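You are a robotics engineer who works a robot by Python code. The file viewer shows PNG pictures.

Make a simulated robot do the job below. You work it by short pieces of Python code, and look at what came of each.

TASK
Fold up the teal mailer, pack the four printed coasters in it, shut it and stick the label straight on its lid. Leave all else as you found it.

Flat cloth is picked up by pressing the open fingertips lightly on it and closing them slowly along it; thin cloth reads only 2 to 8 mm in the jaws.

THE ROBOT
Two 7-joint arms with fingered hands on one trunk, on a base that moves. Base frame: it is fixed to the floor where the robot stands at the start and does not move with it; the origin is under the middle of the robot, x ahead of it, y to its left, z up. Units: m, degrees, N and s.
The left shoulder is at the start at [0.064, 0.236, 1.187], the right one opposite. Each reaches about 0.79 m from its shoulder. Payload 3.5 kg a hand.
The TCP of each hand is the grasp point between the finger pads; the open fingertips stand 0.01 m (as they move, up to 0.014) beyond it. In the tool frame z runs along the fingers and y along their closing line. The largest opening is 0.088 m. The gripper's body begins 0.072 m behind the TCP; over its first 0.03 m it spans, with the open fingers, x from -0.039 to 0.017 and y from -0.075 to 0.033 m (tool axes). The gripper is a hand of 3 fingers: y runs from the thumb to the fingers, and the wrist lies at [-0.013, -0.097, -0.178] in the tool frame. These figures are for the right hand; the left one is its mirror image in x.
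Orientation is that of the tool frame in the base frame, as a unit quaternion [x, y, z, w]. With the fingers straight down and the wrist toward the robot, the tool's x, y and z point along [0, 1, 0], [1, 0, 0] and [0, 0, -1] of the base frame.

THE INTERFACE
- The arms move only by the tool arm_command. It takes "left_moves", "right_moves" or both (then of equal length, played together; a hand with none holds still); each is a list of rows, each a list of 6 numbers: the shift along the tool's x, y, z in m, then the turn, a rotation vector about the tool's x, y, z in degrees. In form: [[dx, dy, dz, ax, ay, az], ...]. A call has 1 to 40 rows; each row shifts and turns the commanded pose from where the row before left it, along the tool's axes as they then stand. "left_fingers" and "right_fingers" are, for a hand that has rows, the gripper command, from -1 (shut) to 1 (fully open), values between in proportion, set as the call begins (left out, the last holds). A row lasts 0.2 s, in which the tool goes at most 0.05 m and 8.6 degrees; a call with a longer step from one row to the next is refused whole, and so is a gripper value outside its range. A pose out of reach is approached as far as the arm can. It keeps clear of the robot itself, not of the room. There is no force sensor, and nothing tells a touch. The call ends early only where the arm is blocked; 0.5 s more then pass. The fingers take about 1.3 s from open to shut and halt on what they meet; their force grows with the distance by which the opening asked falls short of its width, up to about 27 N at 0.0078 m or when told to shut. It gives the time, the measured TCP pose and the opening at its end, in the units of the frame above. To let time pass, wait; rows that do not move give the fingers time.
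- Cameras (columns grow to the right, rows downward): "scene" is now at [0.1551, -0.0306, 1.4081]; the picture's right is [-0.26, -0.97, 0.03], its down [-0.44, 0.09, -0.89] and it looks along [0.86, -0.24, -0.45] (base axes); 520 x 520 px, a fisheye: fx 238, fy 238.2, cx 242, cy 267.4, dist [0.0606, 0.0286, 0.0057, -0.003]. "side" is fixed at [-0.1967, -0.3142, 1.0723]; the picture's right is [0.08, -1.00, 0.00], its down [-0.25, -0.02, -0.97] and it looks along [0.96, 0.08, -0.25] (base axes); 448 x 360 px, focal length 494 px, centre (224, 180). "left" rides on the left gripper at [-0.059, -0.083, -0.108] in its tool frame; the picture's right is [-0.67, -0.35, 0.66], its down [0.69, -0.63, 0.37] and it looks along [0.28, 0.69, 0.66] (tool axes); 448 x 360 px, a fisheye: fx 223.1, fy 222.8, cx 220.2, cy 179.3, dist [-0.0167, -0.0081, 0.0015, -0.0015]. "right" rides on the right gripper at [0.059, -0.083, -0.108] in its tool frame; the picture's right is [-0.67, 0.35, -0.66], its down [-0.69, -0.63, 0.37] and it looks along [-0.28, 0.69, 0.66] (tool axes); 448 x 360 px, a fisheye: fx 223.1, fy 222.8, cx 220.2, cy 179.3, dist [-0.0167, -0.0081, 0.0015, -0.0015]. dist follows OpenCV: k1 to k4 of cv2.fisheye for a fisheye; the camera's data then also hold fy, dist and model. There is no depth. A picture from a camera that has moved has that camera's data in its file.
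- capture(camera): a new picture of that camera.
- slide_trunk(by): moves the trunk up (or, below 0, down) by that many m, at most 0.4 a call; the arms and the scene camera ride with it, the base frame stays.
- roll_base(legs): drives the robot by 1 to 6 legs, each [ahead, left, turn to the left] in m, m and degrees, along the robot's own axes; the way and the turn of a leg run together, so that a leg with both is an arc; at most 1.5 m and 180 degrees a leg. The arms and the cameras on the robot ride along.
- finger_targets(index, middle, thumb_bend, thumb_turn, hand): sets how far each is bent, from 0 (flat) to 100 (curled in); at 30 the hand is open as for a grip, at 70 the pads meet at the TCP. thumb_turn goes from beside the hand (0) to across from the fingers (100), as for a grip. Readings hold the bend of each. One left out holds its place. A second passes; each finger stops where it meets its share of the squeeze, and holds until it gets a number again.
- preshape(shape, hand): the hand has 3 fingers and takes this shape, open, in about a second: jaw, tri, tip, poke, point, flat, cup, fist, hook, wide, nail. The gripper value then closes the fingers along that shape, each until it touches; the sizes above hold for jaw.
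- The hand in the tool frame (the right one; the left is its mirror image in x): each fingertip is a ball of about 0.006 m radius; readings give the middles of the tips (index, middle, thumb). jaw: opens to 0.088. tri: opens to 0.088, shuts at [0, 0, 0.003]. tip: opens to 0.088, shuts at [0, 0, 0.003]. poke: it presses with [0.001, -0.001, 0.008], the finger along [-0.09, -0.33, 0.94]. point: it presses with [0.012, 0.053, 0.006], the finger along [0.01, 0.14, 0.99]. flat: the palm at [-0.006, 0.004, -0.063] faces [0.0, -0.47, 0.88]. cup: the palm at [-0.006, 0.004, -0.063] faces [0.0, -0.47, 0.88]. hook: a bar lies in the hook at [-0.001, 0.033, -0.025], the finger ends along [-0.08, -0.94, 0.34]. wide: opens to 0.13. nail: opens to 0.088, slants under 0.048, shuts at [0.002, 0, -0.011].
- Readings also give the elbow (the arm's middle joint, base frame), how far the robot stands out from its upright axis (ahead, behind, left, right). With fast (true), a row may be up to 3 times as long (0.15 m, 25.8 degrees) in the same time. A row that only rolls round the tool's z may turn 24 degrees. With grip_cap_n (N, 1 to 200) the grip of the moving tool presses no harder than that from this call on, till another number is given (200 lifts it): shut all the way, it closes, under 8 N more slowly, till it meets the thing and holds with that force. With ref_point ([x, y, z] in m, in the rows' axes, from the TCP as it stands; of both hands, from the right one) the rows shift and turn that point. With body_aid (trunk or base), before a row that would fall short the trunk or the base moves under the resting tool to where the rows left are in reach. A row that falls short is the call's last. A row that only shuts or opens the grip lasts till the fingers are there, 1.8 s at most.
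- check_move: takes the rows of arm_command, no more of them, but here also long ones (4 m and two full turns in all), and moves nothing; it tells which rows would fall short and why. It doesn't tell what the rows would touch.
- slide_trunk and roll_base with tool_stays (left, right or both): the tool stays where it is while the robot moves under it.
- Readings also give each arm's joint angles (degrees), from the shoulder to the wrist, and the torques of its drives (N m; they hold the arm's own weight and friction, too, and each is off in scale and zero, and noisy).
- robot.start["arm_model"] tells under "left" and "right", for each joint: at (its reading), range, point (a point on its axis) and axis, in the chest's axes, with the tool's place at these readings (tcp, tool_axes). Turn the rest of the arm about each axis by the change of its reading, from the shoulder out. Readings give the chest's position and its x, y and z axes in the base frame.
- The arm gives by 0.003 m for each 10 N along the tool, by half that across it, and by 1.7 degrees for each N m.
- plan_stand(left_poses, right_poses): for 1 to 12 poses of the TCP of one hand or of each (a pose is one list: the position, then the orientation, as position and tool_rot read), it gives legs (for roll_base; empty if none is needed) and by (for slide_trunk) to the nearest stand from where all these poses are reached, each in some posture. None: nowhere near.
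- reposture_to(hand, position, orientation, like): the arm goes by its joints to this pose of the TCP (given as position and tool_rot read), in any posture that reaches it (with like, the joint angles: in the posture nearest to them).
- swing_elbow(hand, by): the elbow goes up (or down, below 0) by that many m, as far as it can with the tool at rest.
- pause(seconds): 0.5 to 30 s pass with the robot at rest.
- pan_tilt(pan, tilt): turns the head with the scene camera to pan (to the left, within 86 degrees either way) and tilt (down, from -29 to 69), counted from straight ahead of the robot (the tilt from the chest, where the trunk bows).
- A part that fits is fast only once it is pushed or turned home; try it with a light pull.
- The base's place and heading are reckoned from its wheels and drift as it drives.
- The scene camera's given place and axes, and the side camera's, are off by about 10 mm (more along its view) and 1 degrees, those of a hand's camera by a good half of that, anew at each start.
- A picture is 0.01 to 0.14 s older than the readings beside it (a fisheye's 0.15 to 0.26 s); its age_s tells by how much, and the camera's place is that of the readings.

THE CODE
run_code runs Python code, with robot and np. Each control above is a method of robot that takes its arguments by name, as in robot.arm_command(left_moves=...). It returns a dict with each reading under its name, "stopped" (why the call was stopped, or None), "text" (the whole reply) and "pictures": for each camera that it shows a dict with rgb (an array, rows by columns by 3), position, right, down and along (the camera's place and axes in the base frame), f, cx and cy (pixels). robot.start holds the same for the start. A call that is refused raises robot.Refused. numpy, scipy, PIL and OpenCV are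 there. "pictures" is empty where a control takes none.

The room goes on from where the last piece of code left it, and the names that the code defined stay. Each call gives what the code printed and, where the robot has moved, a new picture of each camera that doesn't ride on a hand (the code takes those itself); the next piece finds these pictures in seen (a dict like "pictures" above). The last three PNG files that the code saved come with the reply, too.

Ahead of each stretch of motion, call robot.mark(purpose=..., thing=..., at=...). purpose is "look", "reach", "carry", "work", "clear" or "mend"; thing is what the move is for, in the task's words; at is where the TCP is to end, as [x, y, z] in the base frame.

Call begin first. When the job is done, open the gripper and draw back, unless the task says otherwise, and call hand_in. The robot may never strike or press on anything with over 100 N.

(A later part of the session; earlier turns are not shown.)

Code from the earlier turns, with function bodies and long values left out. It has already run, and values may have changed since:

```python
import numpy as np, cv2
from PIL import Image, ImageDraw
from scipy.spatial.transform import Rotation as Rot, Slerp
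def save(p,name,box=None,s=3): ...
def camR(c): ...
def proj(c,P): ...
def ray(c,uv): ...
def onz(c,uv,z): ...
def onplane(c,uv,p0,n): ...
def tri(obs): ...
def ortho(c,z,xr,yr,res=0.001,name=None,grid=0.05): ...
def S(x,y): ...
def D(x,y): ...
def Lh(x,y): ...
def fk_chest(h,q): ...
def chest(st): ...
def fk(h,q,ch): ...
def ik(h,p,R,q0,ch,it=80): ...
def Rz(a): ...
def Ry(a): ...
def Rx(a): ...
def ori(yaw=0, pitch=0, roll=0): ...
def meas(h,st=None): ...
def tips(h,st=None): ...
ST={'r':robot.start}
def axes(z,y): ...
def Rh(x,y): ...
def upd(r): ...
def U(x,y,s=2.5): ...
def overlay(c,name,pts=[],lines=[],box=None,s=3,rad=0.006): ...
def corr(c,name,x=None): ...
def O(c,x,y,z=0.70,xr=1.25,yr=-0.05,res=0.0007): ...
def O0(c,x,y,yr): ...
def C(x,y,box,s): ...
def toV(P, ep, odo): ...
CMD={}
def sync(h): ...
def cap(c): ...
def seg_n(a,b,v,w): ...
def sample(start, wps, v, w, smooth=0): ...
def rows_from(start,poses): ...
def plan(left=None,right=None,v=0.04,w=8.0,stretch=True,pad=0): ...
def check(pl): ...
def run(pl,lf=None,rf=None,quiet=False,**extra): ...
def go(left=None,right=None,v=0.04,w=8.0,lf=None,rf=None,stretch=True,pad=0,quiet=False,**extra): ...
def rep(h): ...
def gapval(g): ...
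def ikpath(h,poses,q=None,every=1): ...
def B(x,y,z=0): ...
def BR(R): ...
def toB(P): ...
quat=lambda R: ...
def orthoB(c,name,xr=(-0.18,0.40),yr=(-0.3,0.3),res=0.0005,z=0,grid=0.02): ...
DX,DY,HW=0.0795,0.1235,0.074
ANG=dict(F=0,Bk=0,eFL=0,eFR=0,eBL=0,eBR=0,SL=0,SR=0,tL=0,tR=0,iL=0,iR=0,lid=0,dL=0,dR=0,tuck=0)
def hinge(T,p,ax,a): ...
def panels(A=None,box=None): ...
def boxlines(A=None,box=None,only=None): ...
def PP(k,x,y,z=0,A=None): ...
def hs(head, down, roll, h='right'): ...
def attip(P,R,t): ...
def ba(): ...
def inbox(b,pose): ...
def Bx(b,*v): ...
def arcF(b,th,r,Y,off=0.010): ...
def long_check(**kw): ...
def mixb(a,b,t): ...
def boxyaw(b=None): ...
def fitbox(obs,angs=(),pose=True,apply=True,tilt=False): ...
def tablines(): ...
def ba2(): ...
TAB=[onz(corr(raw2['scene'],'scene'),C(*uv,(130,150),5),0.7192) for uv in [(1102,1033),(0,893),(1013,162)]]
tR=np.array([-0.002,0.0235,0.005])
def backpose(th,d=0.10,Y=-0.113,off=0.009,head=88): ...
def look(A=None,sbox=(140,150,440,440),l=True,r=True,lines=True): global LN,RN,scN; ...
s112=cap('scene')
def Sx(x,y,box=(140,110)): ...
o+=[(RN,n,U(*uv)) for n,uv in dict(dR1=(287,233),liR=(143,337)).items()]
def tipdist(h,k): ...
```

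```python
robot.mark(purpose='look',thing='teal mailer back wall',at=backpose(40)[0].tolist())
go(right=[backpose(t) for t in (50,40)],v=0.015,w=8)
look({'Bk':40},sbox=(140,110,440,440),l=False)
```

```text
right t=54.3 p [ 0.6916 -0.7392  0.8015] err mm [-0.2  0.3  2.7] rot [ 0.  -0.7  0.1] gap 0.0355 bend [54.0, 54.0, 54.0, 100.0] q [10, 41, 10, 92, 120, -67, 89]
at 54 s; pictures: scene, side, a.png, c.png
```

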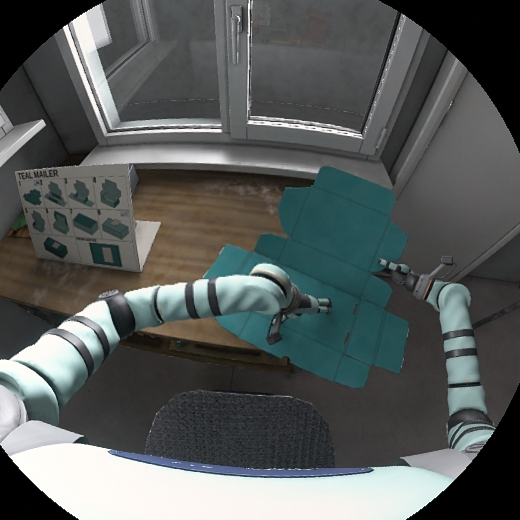

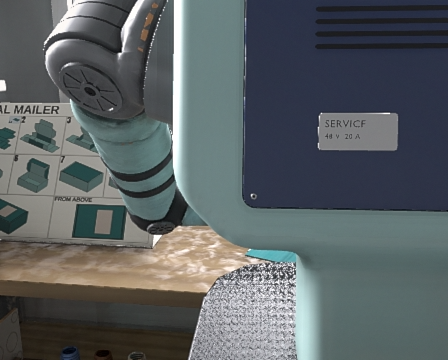

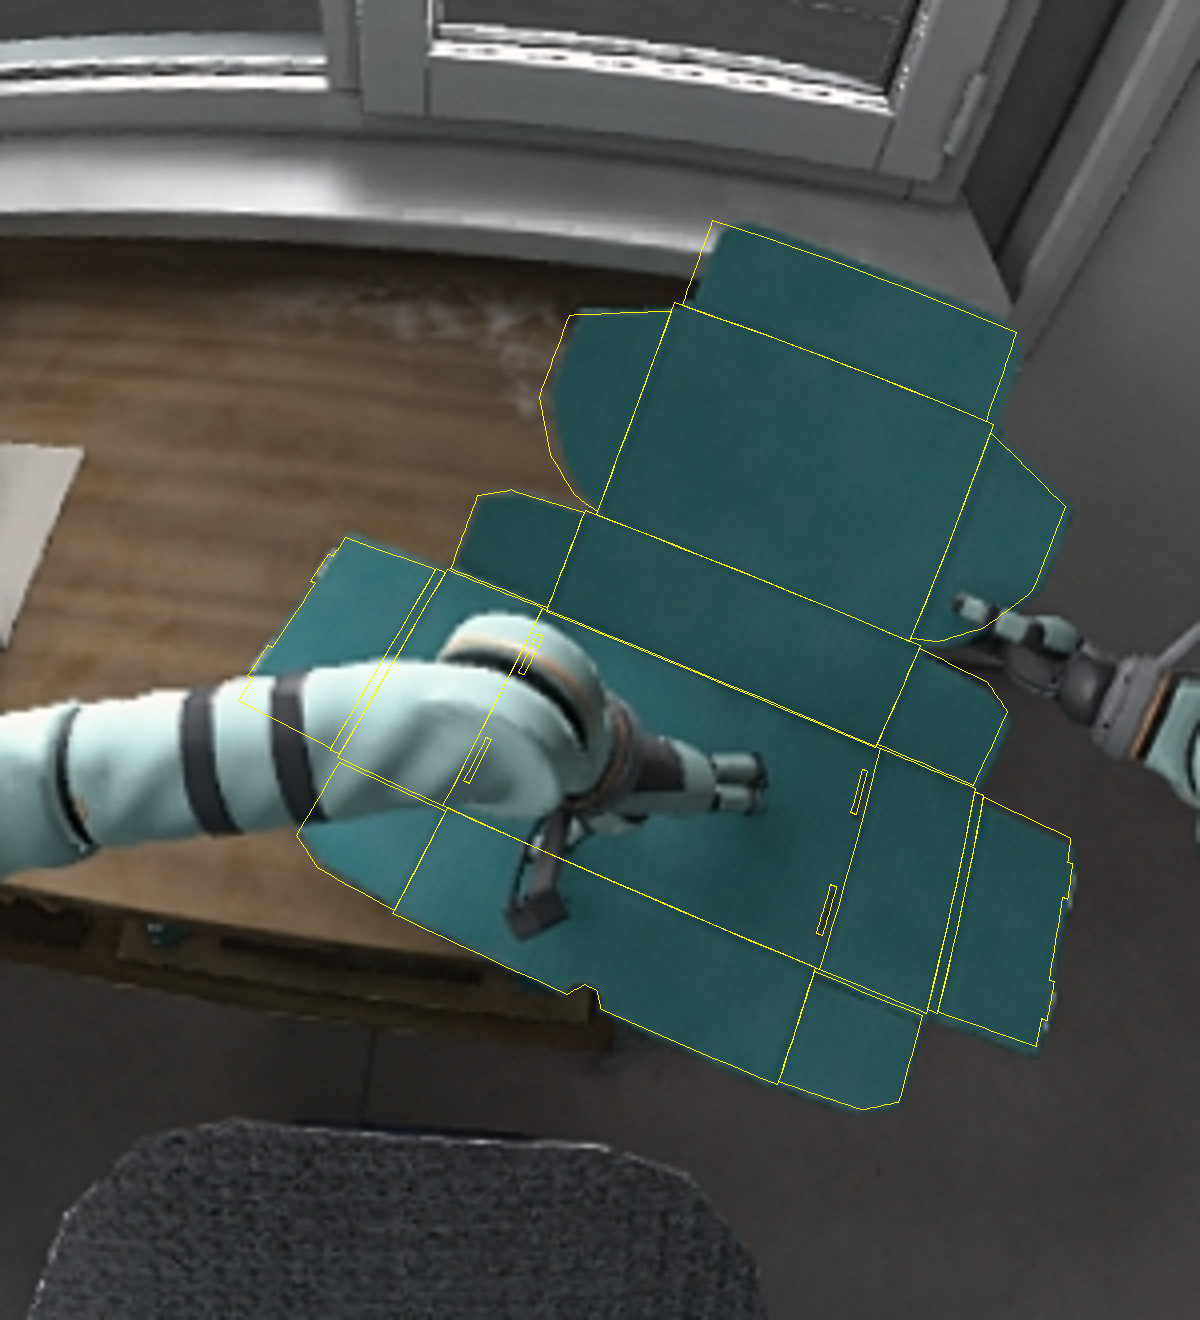

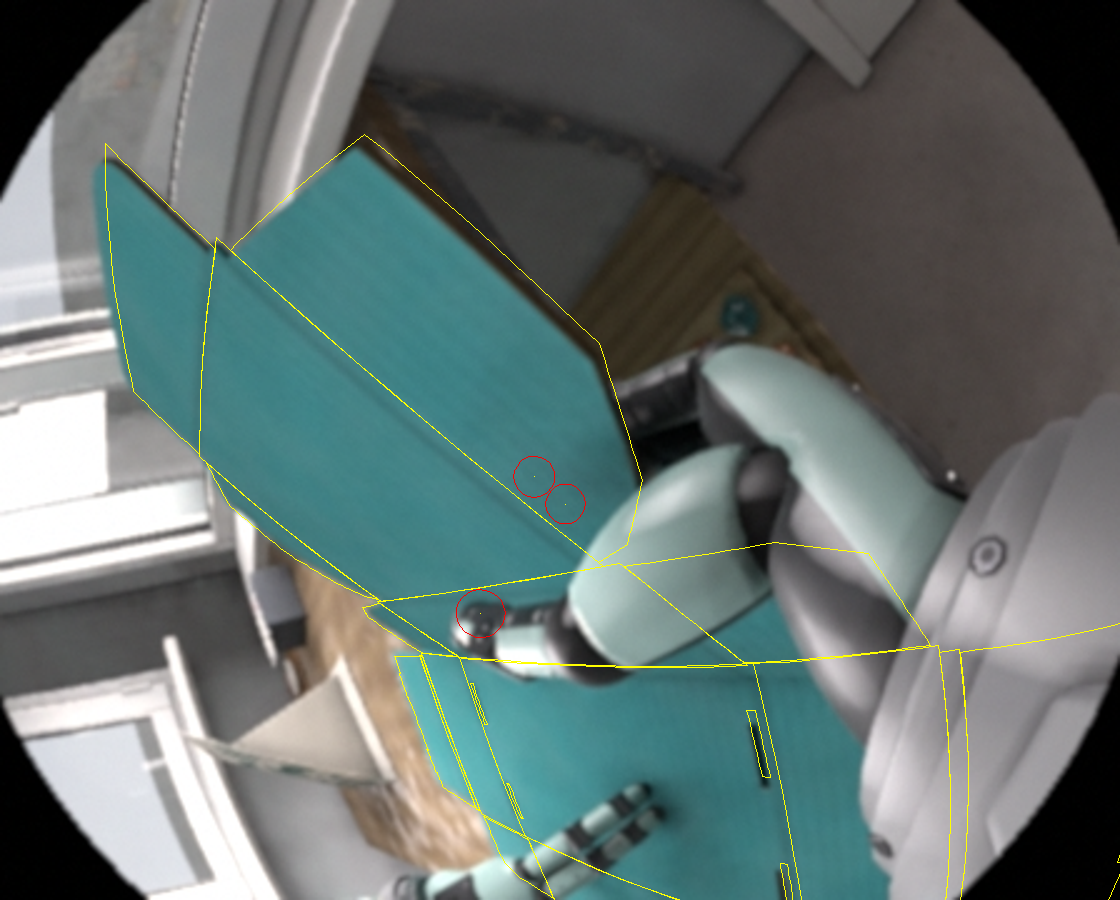

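```python
robot.mark(purpose='clear',thing='teal mailer back wall',at=backpose(15)[0].tolist())
go(right=[backpose(t) for t in (30,15)],v=0.015,w=8)
look({'Bk':15},sbox=(140,110,440,440),l=False)
```

```text
right t=55.4 p [ 0.7137 -0.75    0.7646] err mm [ 0.1 -1.4  3.3] rot [-0.1 -0.1  0. ] gap 0.0355 bend [54.0, 54.0, 54.0, 100.0] q [18, 45, 2, 78, 128, -75, 102]
at 55 s; pictures: scene, side, a.png, c.png
```

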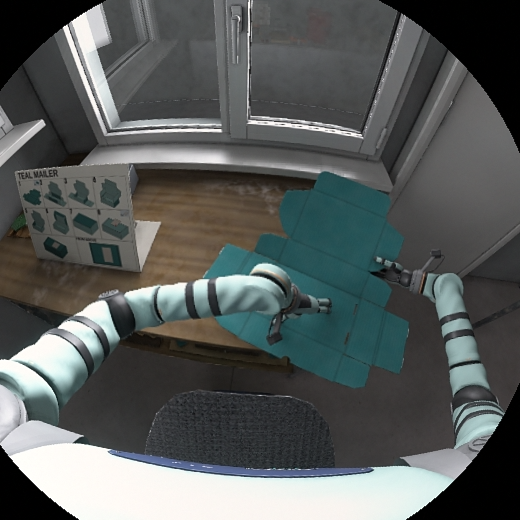

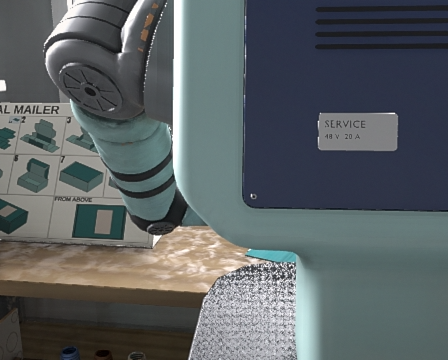

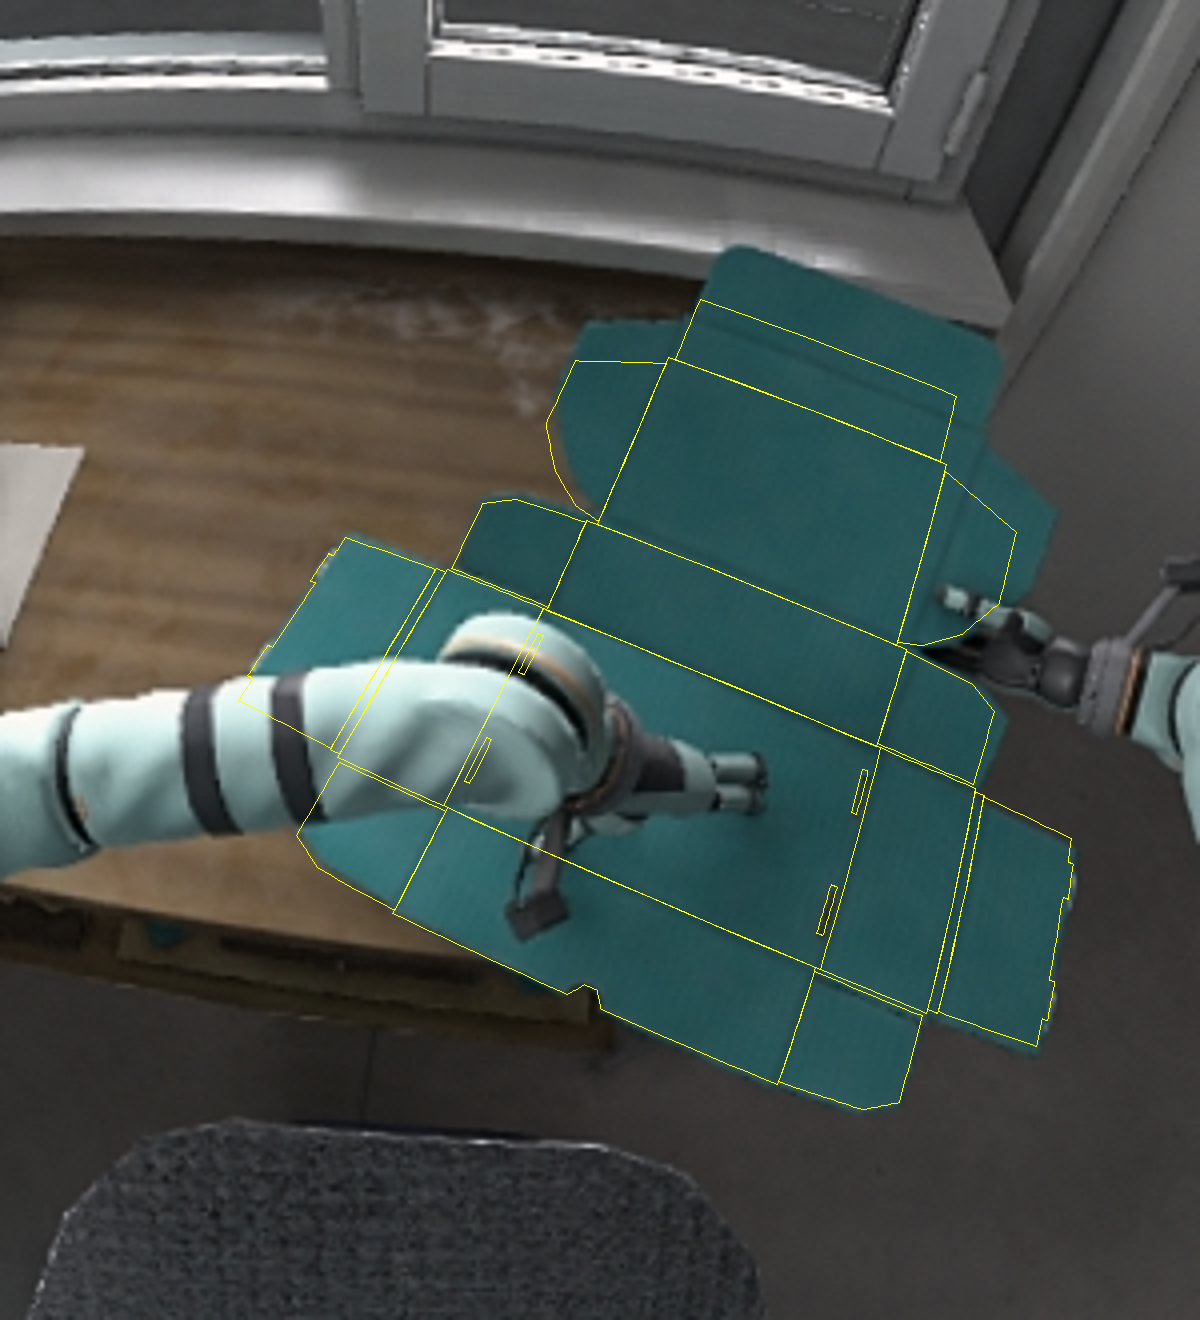

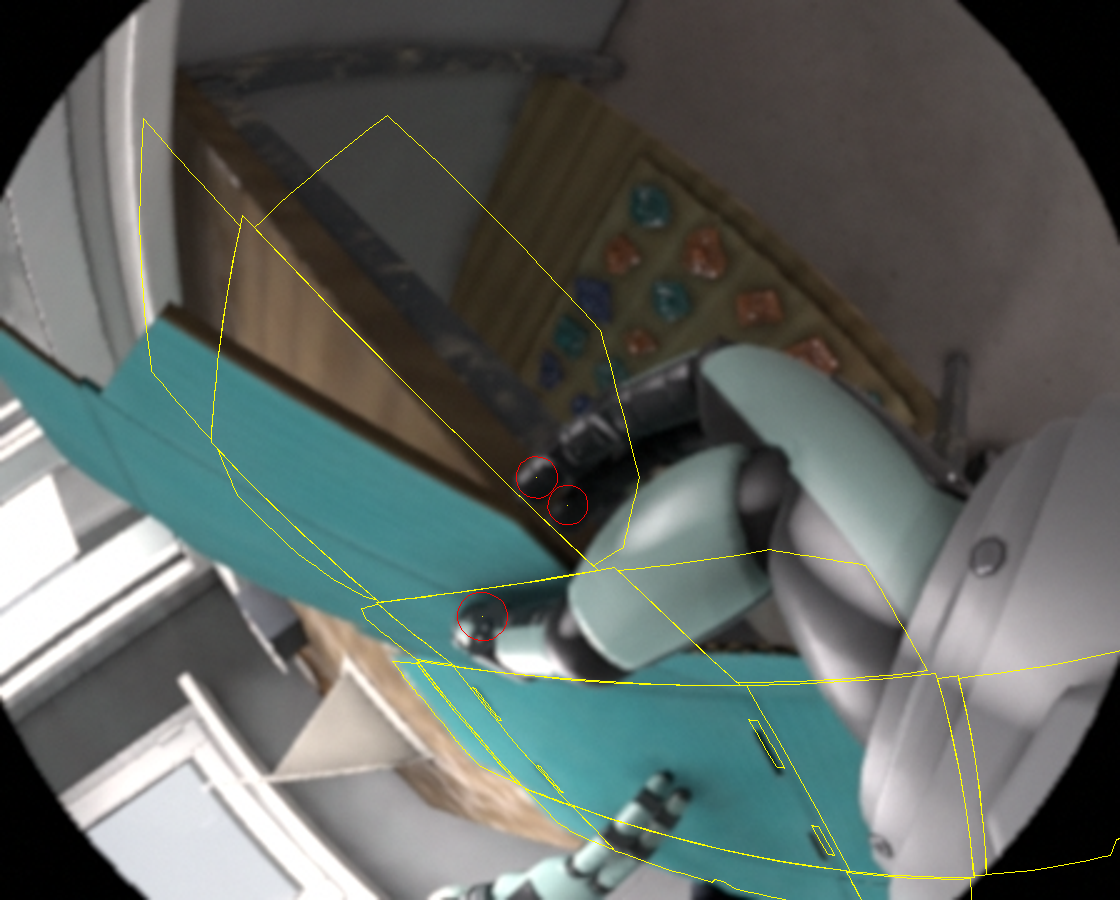

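```python
ANG['Bk']=32
o=[(scN,n,Sx(*uv)) for n,uv in dict(dL1=(587,324),dR1=(1055,515),liL=(690,314),liR=(988,436)).items()]
o+=[(RN,n,U(*uv)) for n,uv in dict(dR1=(160,318),liR=(84,386),dR0=(517,521)).items()]
fitbox(o,['Bk','lid'],pose=False); print(tipdist('right','lid'))
```

```text
pose [  0.599   -0.5701 -22.2598] {'Bk': np.float64(36.3), 'lid': np.float64(-6.0)} res [-3.4  0.3 -1.  -1.3 -3.   0.8 -2.9 -1.3 -1.2 -4.8 -1.2 -0.2 -1.2  0.2]
[[ 0.1834 -0.1169 -0.0419]
 [ 0.1701 -0.1158 -0.0399]
 [ 0.1894 -0.1253  0.0037]]
at 55 s; pictures: none, as the robot has not moved
```

```python
lib6=r'''
def hand_caps(h,ft):
    s=1 if h=='right' else -1; ft=np.array(ft,float)*[s,1,1]; Cs=[]
    for tip,m,L in ((ft[0],np.array([0.009,0.012,-0.060]),0.079),(ft[1],np.array([-0.009,0.020,-0.057]),0.080)):
        c=tip-m; n=np.linalg.norm(c); u=c/n; o=np.array([0,u[2],-u[1]]); b=0.85*np.sqrt(max(0,(L/2)**2-(n/2)**2))
        pip=m+0.45*c+o*b; dip=m+0.8*c+o*b*0.6
        Cs+=[('f',m,pip,0.008),('f',pip,dip,0.007),('f',dip,tip,0.006),('palm',m,np.array([m[0]-0.006,-0.045,-0.112]),0.012)]
    tb=np.array([0.006,-0.022,-0.078]); c=ft[2]-tb; n=np.linalg.norm(c); u=c/n; o=np.array([0,-u[2],u[1]]); b=0.8*np.sqrt(max(0,0.046**2-(n/2)**2))
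    tm=tb+0.48*c+o*b; ti=tb+0.8*c+o*b*0.6
    Cs+=[('th',tb,tm,0.011),('th',tm,ti,0.0075),('th',ti,ft[2],0.006)]
    Cs+=[('ring',np.array([-0.013,-0.058,-0.126]),np.array([-0.013,-0.062,-0.131]),0.034),('wrist',np.array([-0.013,-0.085,-0.162]),np.array([-0.013,-0.1,-0.182]),0.046),('cam',np.array([0.060,-0.088,-0.113]),np.array([0.062,-0.092,-0.118]),0.017),('cam',np.array([0.02,-0.068,-0.122]),np.array([0.06,-0.09,-0.118]),0.008)]
    return [(k,a*[s,1,1],b*[s,1,1],r) for k,a,b,r in Cs]
def hand_spheres(h,pose,ft=None):
    ft=ST['r'][h+'_fingertips'] if ft is None else ft; P=[];Rr=[];K=[]
    for k,a,b,r in hand_caps(h,ft):
        n=max(2,int(np.linalg.norm(b-a)/0.005)+1)
        for t in np.linspace(0,1,n): P.append(a+(b-a)*t); Rr.append(r); K.append(k)
    return np.array(P)@pose[1].T+pose[0],np.array(Rr),np.array(K)
def polydist(P,V,T):
    R,t=T; q=(P-t)@R; v=((V-t)@R)[:,:2]; z=q[:,2]+0.0014; xy=q[:,:2]
    d=np.full(len(P),1e9); ins=np.zeros(len(P),bool)
    for i in range(len(v)):
        a,b=v[i],v[(i+1)%len(v)]; e=b-a; u=np.clip((xy-a)@e/(e@e),0,1); d=np.minimum(d,np.linalg.norm(xy-a-u[:,None]*e,axis=1))
        ins^=((a[1]>xy[:,1])!=(b[1]>xy[:,1]))&(xy[:,0]<a[0]+(xy[:,1]-a[1])*e[0]/(e[1]+1e-15))
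    return np.hypot(np.where(ins,0,d),z)-0.0014
def tabledist(P):
    a,b,c=TAB; ey=(b-a)/np.linalg.norm(b-a); ex=(c-a)/np.linalg.norm(c-a); q=P-a
    d=np.stack([-q@ex,-q@ey,np.maximum(q[:,2],-q[:,2]-0.04)],1)
    return np.linalg.norm(np.maximum(d,0),axis=1)+np.minimum(d.max(1),0)
def clear(h,pose,A=None,ft=None,thr=0.008,other=None,box=None):
    P,r,K=hand_spheres(h,pose,ft); V,T=panels(A,box); out={}
    for k in V:
        if k.startswith('slot'): continue
        d=polydist(P,V[k],T[k])-r
        for part in set(K[d<thr]): out[k+':'+part]=round(float(d[K==part].min())*1e3)
    d=tabledist(P)-r
    for part in set(K[d<thr]): out['table:'+part]=round(float(d[K==part].min())*1e3)
    if other is not None:
        h2='left' if h=='right' else 'right'; P2,r2,K2=hand_spheres(h2,*other)
        D=np.linalg.norm(P[:,None]-P2[None],axis=2)-r[:,None]-r2[None]; i,j=np.unravel_index(D.argmin(),D.shape)
        if D[i,j]<0.025: out['other:%s-%s'%(K[i],K2[j])]=round(float(D[i,j])*1e3)
    return out
def drawhand(c,im,h,box,s,pose=None):
    d=ImageDraw.Draw(im); P,r,K=hand_spheres(h,pose or meas(h))
    for p,rr in zip(P,r):
        v=p-c['position']; v/=np.linalg.norm(v); e1=np.cross(v,[0.1,0.2,1]); e1/=np.linalg.norm(e1); e2=np.cross(v,e1)
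        uv=proj(c,np.array([p+rr*(np.cos(t)*e1+np.sin(t)*e2) for t in np.linspace(0,2*np.pi,17)]))
        d.line([((u[0]+.5-box[0])*s,(u[1]+.5-box[1])*s) for u in uv],fill=(255,60,60))
    return im
'''
exec(lib6); open('lib6.py','w').write(lib6)
LN=cap('left')
bx=(70,0,190,150); drawhand(LN,overlay(LN,None,box=bx,s=7),'right',bx,7).save('a.png')
bx=(240,230,480,360); drawhand(scN,drawhand(scN,overlay(scN,None,box=bx,s=6),'right',bx,6),'left',bx,6).save('b.png')
bx=(120,240,320,360); drawhand(RN,overlay(RN,None,box=bx,s=6),'left',bx,6).save('c.png')
```

```text
at 55 s; pictures: a.png, b.png, c.png
```

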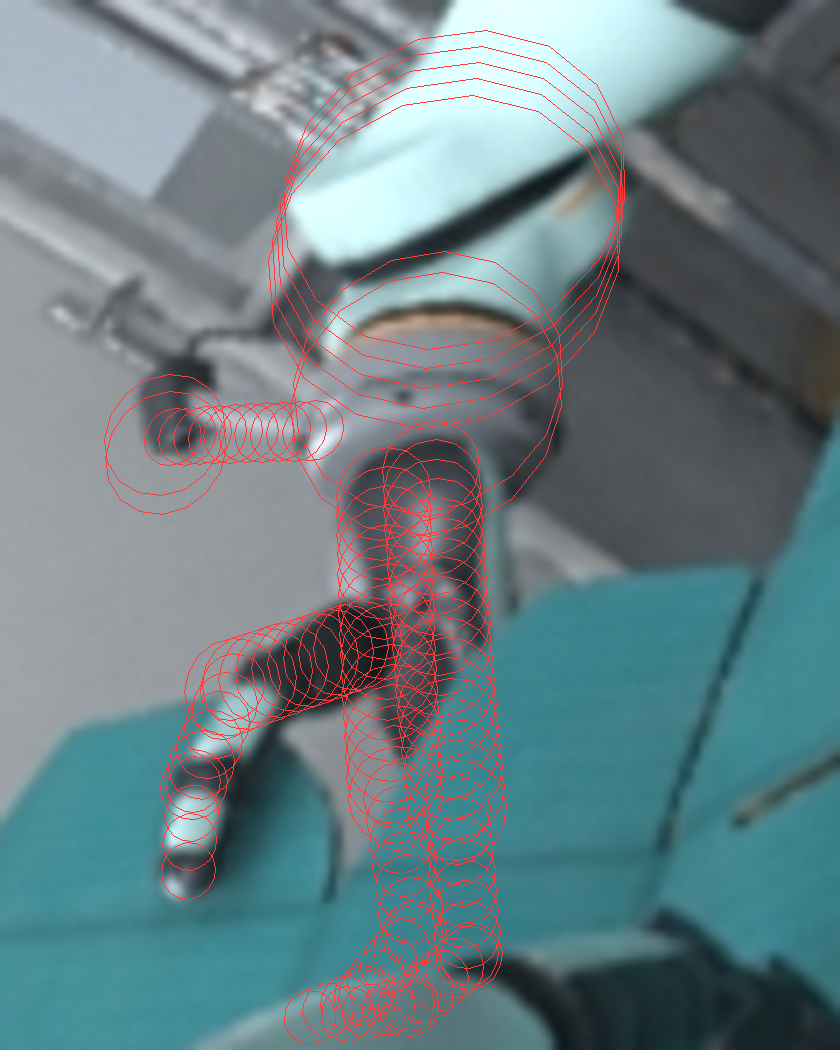

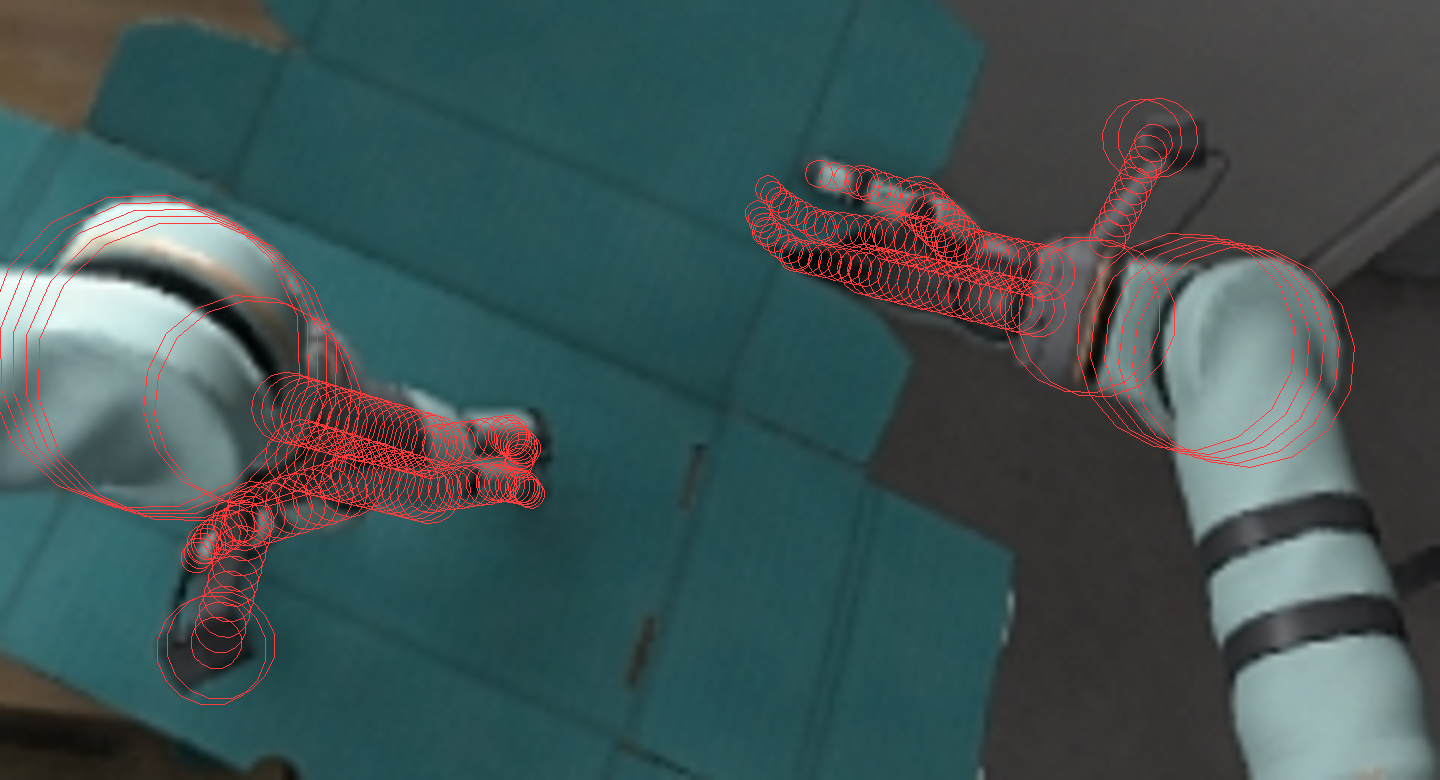

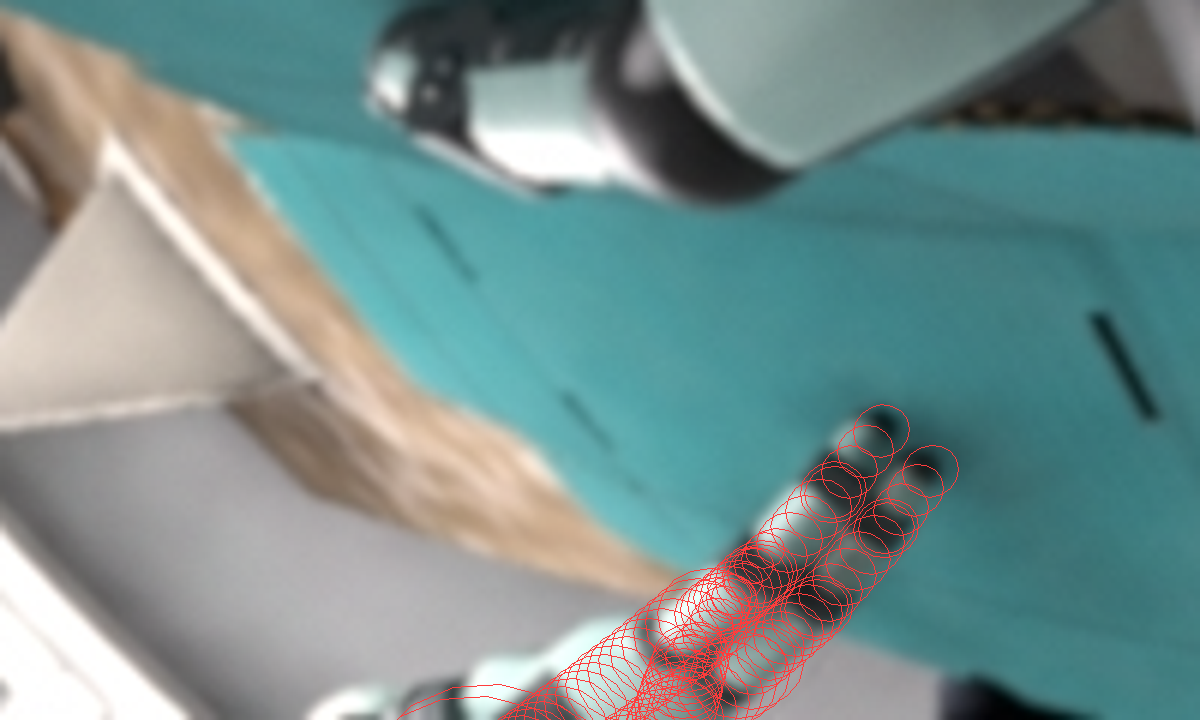

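```python
lib6=lib6.replace("np.array([m[0]-0.006,-0.045,-0.112]),0.012)","np.array([m[0]*1.2-0.009,-0.045,-0.112]),0.0125)"); exec(lib6)
ANG['lid']=0
KEY_T=[0,45,90,112,130,155]
def rx(a): return Rot.from_euler('x',a,degrees=True).as_matrix()
KEY_R=[hs(88,0,175)@rx(10),hs(88,0,140)@rx(10),hs(88,0,112)@rx(10),hs(88,8,92)@rx(5),hs(88,20,70),hs(88,34,42)]
SLB=Slerp(KEY_T,Rot.from_matrix(KEY_R))
def backpose(th,d=0.10,Y=-0.110,off=0.009):
    t=np.radians(th); R=SLB(np.clip(th,0,155)).as_matrix()
    return attip(B(DX+d*np.cos(t)+off*np.sin(t),Y,d*np.sin(t)-off*np.cos(t)-0.002),BR(R),tR)
HL=(B(0,0.240,-0.0095),BR(ori(-12)))
for th in [37,60,90,105,120,135,145,155]:
    print(th,clear('right',backpose(th),{'Bk':th}),'| L',clear('left',HL,{'Bk':th},thr=0.015))
ws=[backpose(t) for t in (37,60,90,112,130,155)]
ikpath('right',ws); long_check(right=ws,left=[HL]*6)
```

```text
37 {'lid:f': 2, 'dR:f': 2, 'dR:palm': 2} | L {'tL:f': 10, 'iL:f': -5, 'iL:th': -3, 'table:f': -2, 'table:th': 0}
60 {'lid:f': 2, 'dR:f': 2, 'dR:palm': 2} | L {'tL:f': 10, 'iL:f': -5, 'iL:th': -3, 'table:f': -2, 'table:th': 0}
90 {'lid:f': 0, 'dR:f': 0, 'dR:palm': 2} | L {'tL:f': 10, 'iL:f': -5, 'iL:th': -3, 'table:f': -2, 'table:th': 0}
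105 {'lid:f': -1, 'dR:f': -1, 'dR:palm': -3} | L {'tL:f': 10, 'iL:f': -5, 'iL:th': -3, 'table:f': -2, 'table:th': 0}
120 {'lid:f': 0, 'dR:f': 0, 'dR:palm': -8} | L {'tL:f': 10, 'iL:f': -5, 'iL:th': -3, 'table:f': -2, 'table:th': 0}
135 {'lid:f': 0, 'dR:f': 0, 'dR:th': 4, 'dR:palm': -5} | L {'tL:f': 10, 'iL:f': -5, 'iL:th': -3, 'table:f': -2, 'table:th': 0}
145 {'lid:f': 1, 'dR:f': 1, 'dR:th': -2, 'dR:palm': 4} | L {'tL:f': 10, 'iL:f': -5, 'iL:th': -3, 'dL:cam': 12, 'table:f': -2, 'table:th': 0}
155 {'lid:f': 1, 'dR:f': 1, 'dR:th': -5} | L {'tL:f': 10, 'iL:f': -5, 'iL:th': -3, 'dL:cam': 14, 'table:f': -2, 'table:th': 0}
[ 0.696 -0.738  0.793] [ 12  41   9  89 120 -68  90] 0.0 0.0 elbow [ 0.29 -0.86  0.85]
[ 0.666 -0.726  0.818] [  5  35  15 100 116 -64  79] 0.0 0.0 elbow [ 0.25 -0.84  0.83]
[ 0.617 -0.705  0.83 ] [ -3  25  20 111 115 -62  59] 0.0 0.0 elbow [ 0.2  -0.8   0.81]
[ 0.58  -0.688  0.82 ] [-10  13  23 120 107 -61  37] 0.0 0.0 elbow [ 0.16 -0.74  0.8 ]
[ 0.554 -0.677  0.799] [-14   4  25 122 110 -64   5] 0.0 0.0 elbow [ 0.14 -0.69  0.8 ]
[ 0.529 -0.674  0.76 ] [-13   6  26 115 122 -78 -27] 0.0 0.0 elbow [ 0.14 -0.7   0.8 ]
every row is in reach
left fingertips at the last pose, as now bent (base frame): [[0.745, -0.391, 0.724], [0.753, -0.38, 0.723], [0.631, -0.308, 0.725]]
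right fingertips at the last pose, as now bent (base frame): [[0.545, -0.666, 0.777], [0.553, -0.675, 0.77], [0.511, -0.675, 0.745]]
at 55 s; pictures: scene, side
```

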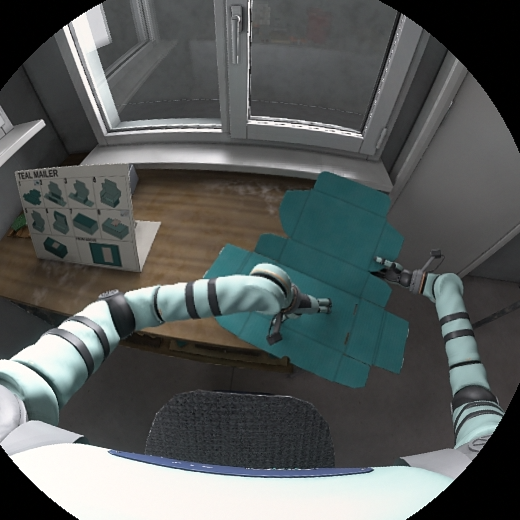

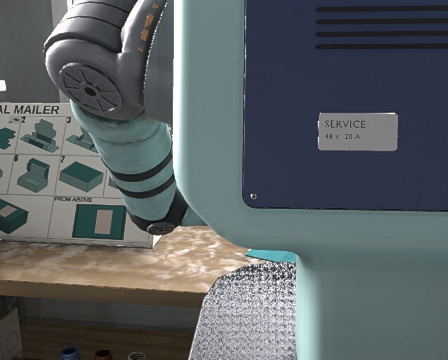

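```python
from scipy.optimize import minimize
def bp2(th,x):
    t=np.radians(th); head,down,roll,d,Y=x; d/=1000; Y/=1000; off=0.009
    return attip(B(DX+d*np.cos(t)+off*np.sin(t),Y,d*np.sin(t)-off*np.cos(t)-0.002),BR(hs(head,down,roll)),tR)
ftR=ST['r']['right_fingertips']
def cost(th,x,x0):
    P,r,K=hand_spheres('right',bp2(th,x),ftR); V,T=panels({'Bk':th}); c=0
    for k in ['dR','eBR','SR','iR','base','lid','Bk']:
        d=polydist(P,V[k],T[k])-r; m=(K!='f') if k in('dR','lid') else np.ones(len(K),bool)
        c+=max(0,0.007-d[m].min())**2*1e6
    return c+(((x-x0)/[6,8,8,4,3])**2).sum()
KX={}
for th,x0 in [(95,[97,-3,110,98,-113]),(112,[93,5,92,98,-113]),(130,[88,20,70,98,-113]),(155,[88,34,42,98,-113])]:
    x0=np.array(x0,float); s=minimize(lambda x:cost(th,x,x0),x0,method='Powell',options=dict(maxfev=400)); KX[th]=s.x
    print(th,s.x.round(),clear('right',bp2(th,s.x),{'Bk':th}))
```

```text
95 [  98.   -4.  110.   98. -113.] {'lid:f': 0, 'eBR:palm': 7, 'dR:f': -1, 'dR:palm': 7}
112 [  99.    1.   93.   97. -114.] {'lid:f': 0, 'dR:f': -1, 'dR:palm': 7}
130 [  99.   19.   70.   97. -114.] {'lid:f': 2, 'dR:f': 0, 'dR:th': 8, 'dR:palm': 7}
155 [  95.   27.   41.   98. -115.] {'lid:f': 2, 'iR:wrist': 8, 'dR:f': 1, 'dR:th': 7}
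at 55 s; pictures: none, as the robot has not moved
```

```python
KX[0]=np.array([89,-10,175,100,-113.]); KX[45]=np.array([94,-8,140,99,-113.]); KX[155]=np.array([95,30,41,98,-115.])
ks=sorted(KX); KXa=np.array([KX[k] for k in ks])
def backpose(th): return bp2(th,np.array([np.interp(th,ks,KXa[:,i]) for i in range(5)]))
robot.mark(purpose='reach',thing='teal mailer',at=HL[0].tolist())
pL,RL=CMD['left']
go(left=[(pL+[0,0,0.018],RL,0.02),(HL[0]+[0,0,0.018],HL[1]),(HL[0]+[0,0,0.0005],HL[1],0.008)],right=[backpose(34)],v=0.045,lf=0.85)
print(toB(tips('left')))
robot.mark(purpose='work',thing='teal mailer back wall',at=backpose(155)[0].tolist())
go(right=[backpose(t) for t in range(45,136,10)],v=0.018,w=8)
look({'Bk':135},sbox=(140,150,440,440))
```

```text
left t=58.3 p [ 0.6901 -0.3487  0.7193] err mm [ 0.2 -0.7  6.1] rot [-0.3 -0.8  0.2] gap 0.1217 bend [18.0, 18.0, 0.0, 100.0] q [46, 37, -47, 105, 53, -74, 49]
right t=58.3 p [ 0.6974 -0.7419  0.7907] err mm [-0.5  0.1  2.3] rot [-0.  -0.2  0.1] gap 0.0357 bend [54.0, 54.0, 54.0, 100.0] q [12, 42, 8, 88, 122, -68, 93]
[[ 0.0631  0.2204  0.0073]
 [ 0.0677  0.2349  0.0066]
 [-0.0648  0.2531  0.0054]]
right t=61.4 p [ 0.5488 -0.6846  0.7913] err mm [ 0.3 -0.1  2.3] rot [-0.3 -0.7  0.1] gap 0.0351 bend [54.0, 54.0, 54.0, 100.0] q [-11, 13, 24, 114, 126, -74, -4]
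at 61 s; pictures: scene, side, a.png, b.png, c.png
```

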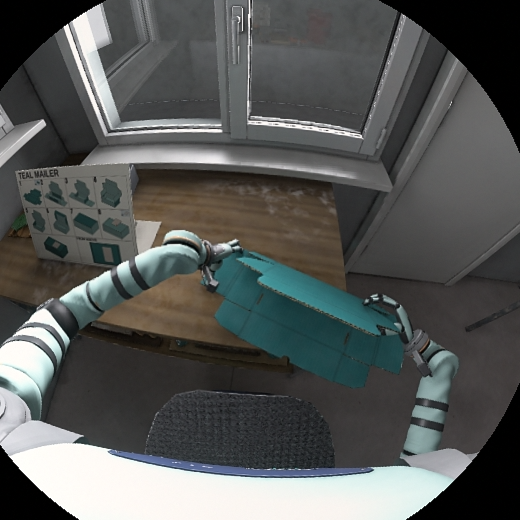

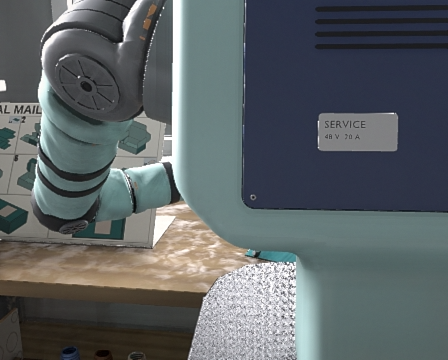

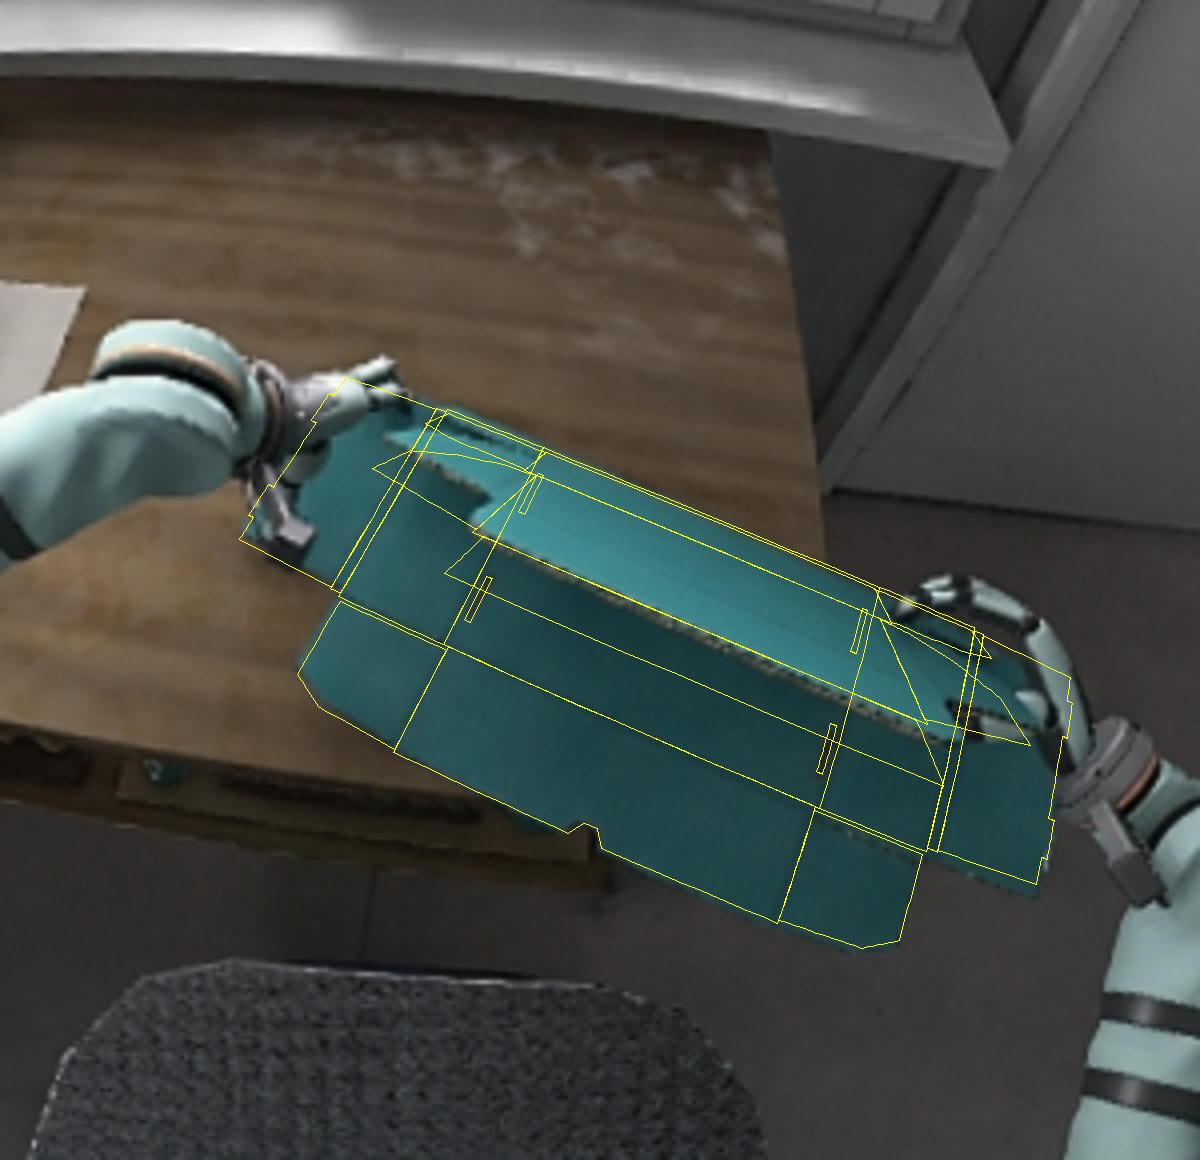

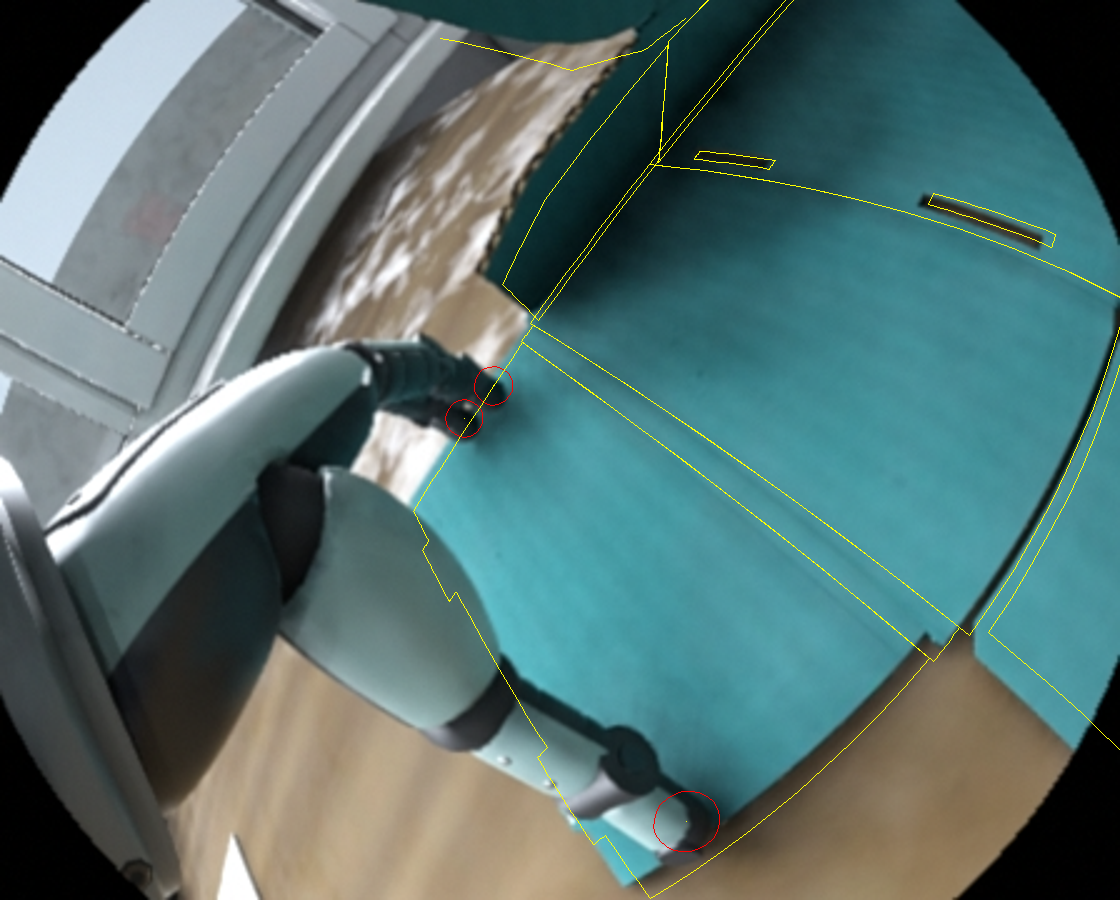

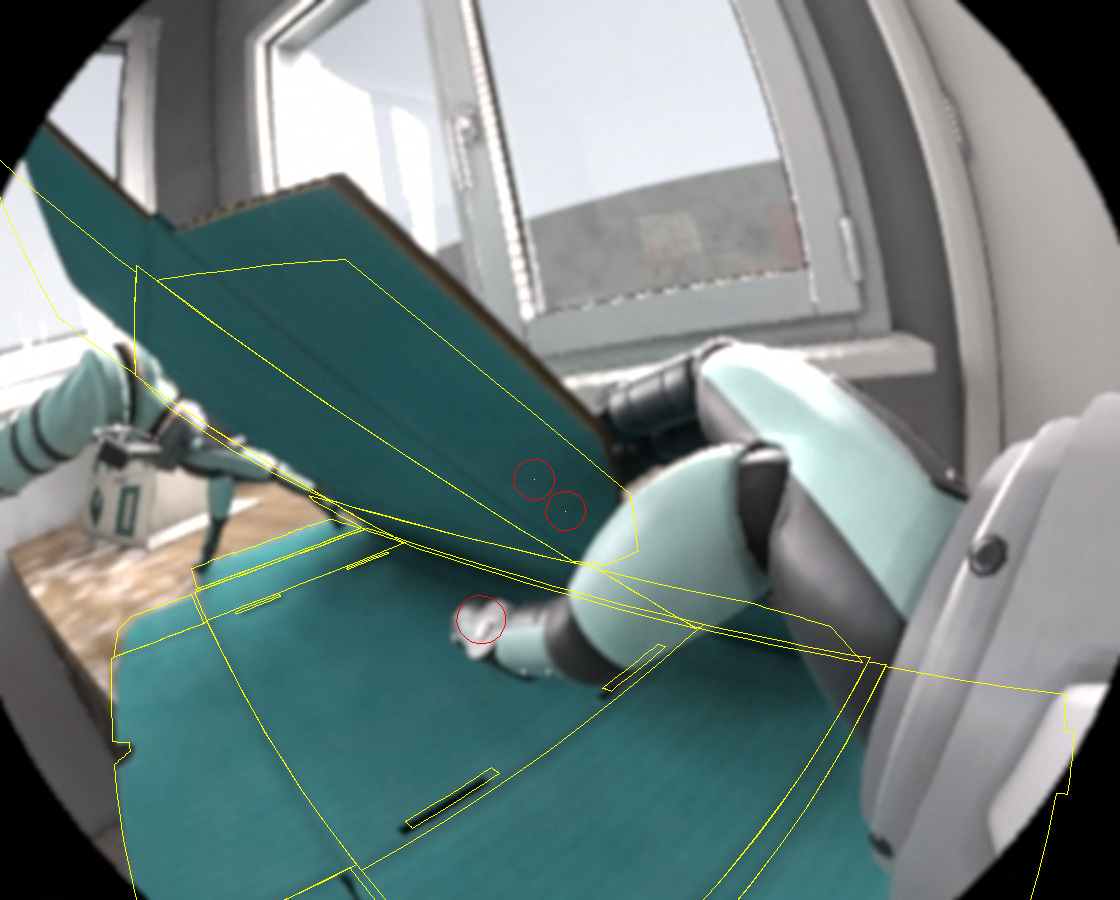

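```python
go(right=[backpose(t) for t in (145,158)],v=0.015,w=8,pad=4)
sA=cap('scene'); rA=cap('right')
go(right=[backpose(t) for t in range(145,89,-11)],v=0.018,w=8)
look({'Bk':90},sbox=(140,110,440,440),l=False); overlay(rA,'b.png',[],boxlines({'Bk':155}),s=2.5)
```

```text
right t=63.5 p [ 0.5307 -0.6816  0.7619] err mm [ 2.5 -1.1  8.4] rot [ 0.5 -1.7 -0.3] gap 0.0365 bend [57.0, 50.0, 54.0, 100.0] q [-10, 12, 25, 108, 135, -84, -31]
right t=67.6 p [ 0.6145 -0.7095  0.8317] err mm [-1.9 -0.6  2.9] rot [ 0.1 -0.1  0. ] gap 0.0355 bend [54.0, 54.0, 54.0, 100.0] q [-7, 37, 12, 111, 122, -48, 52]
at 68 s; pictures: scene, side, a.png, c.png, b.png
```

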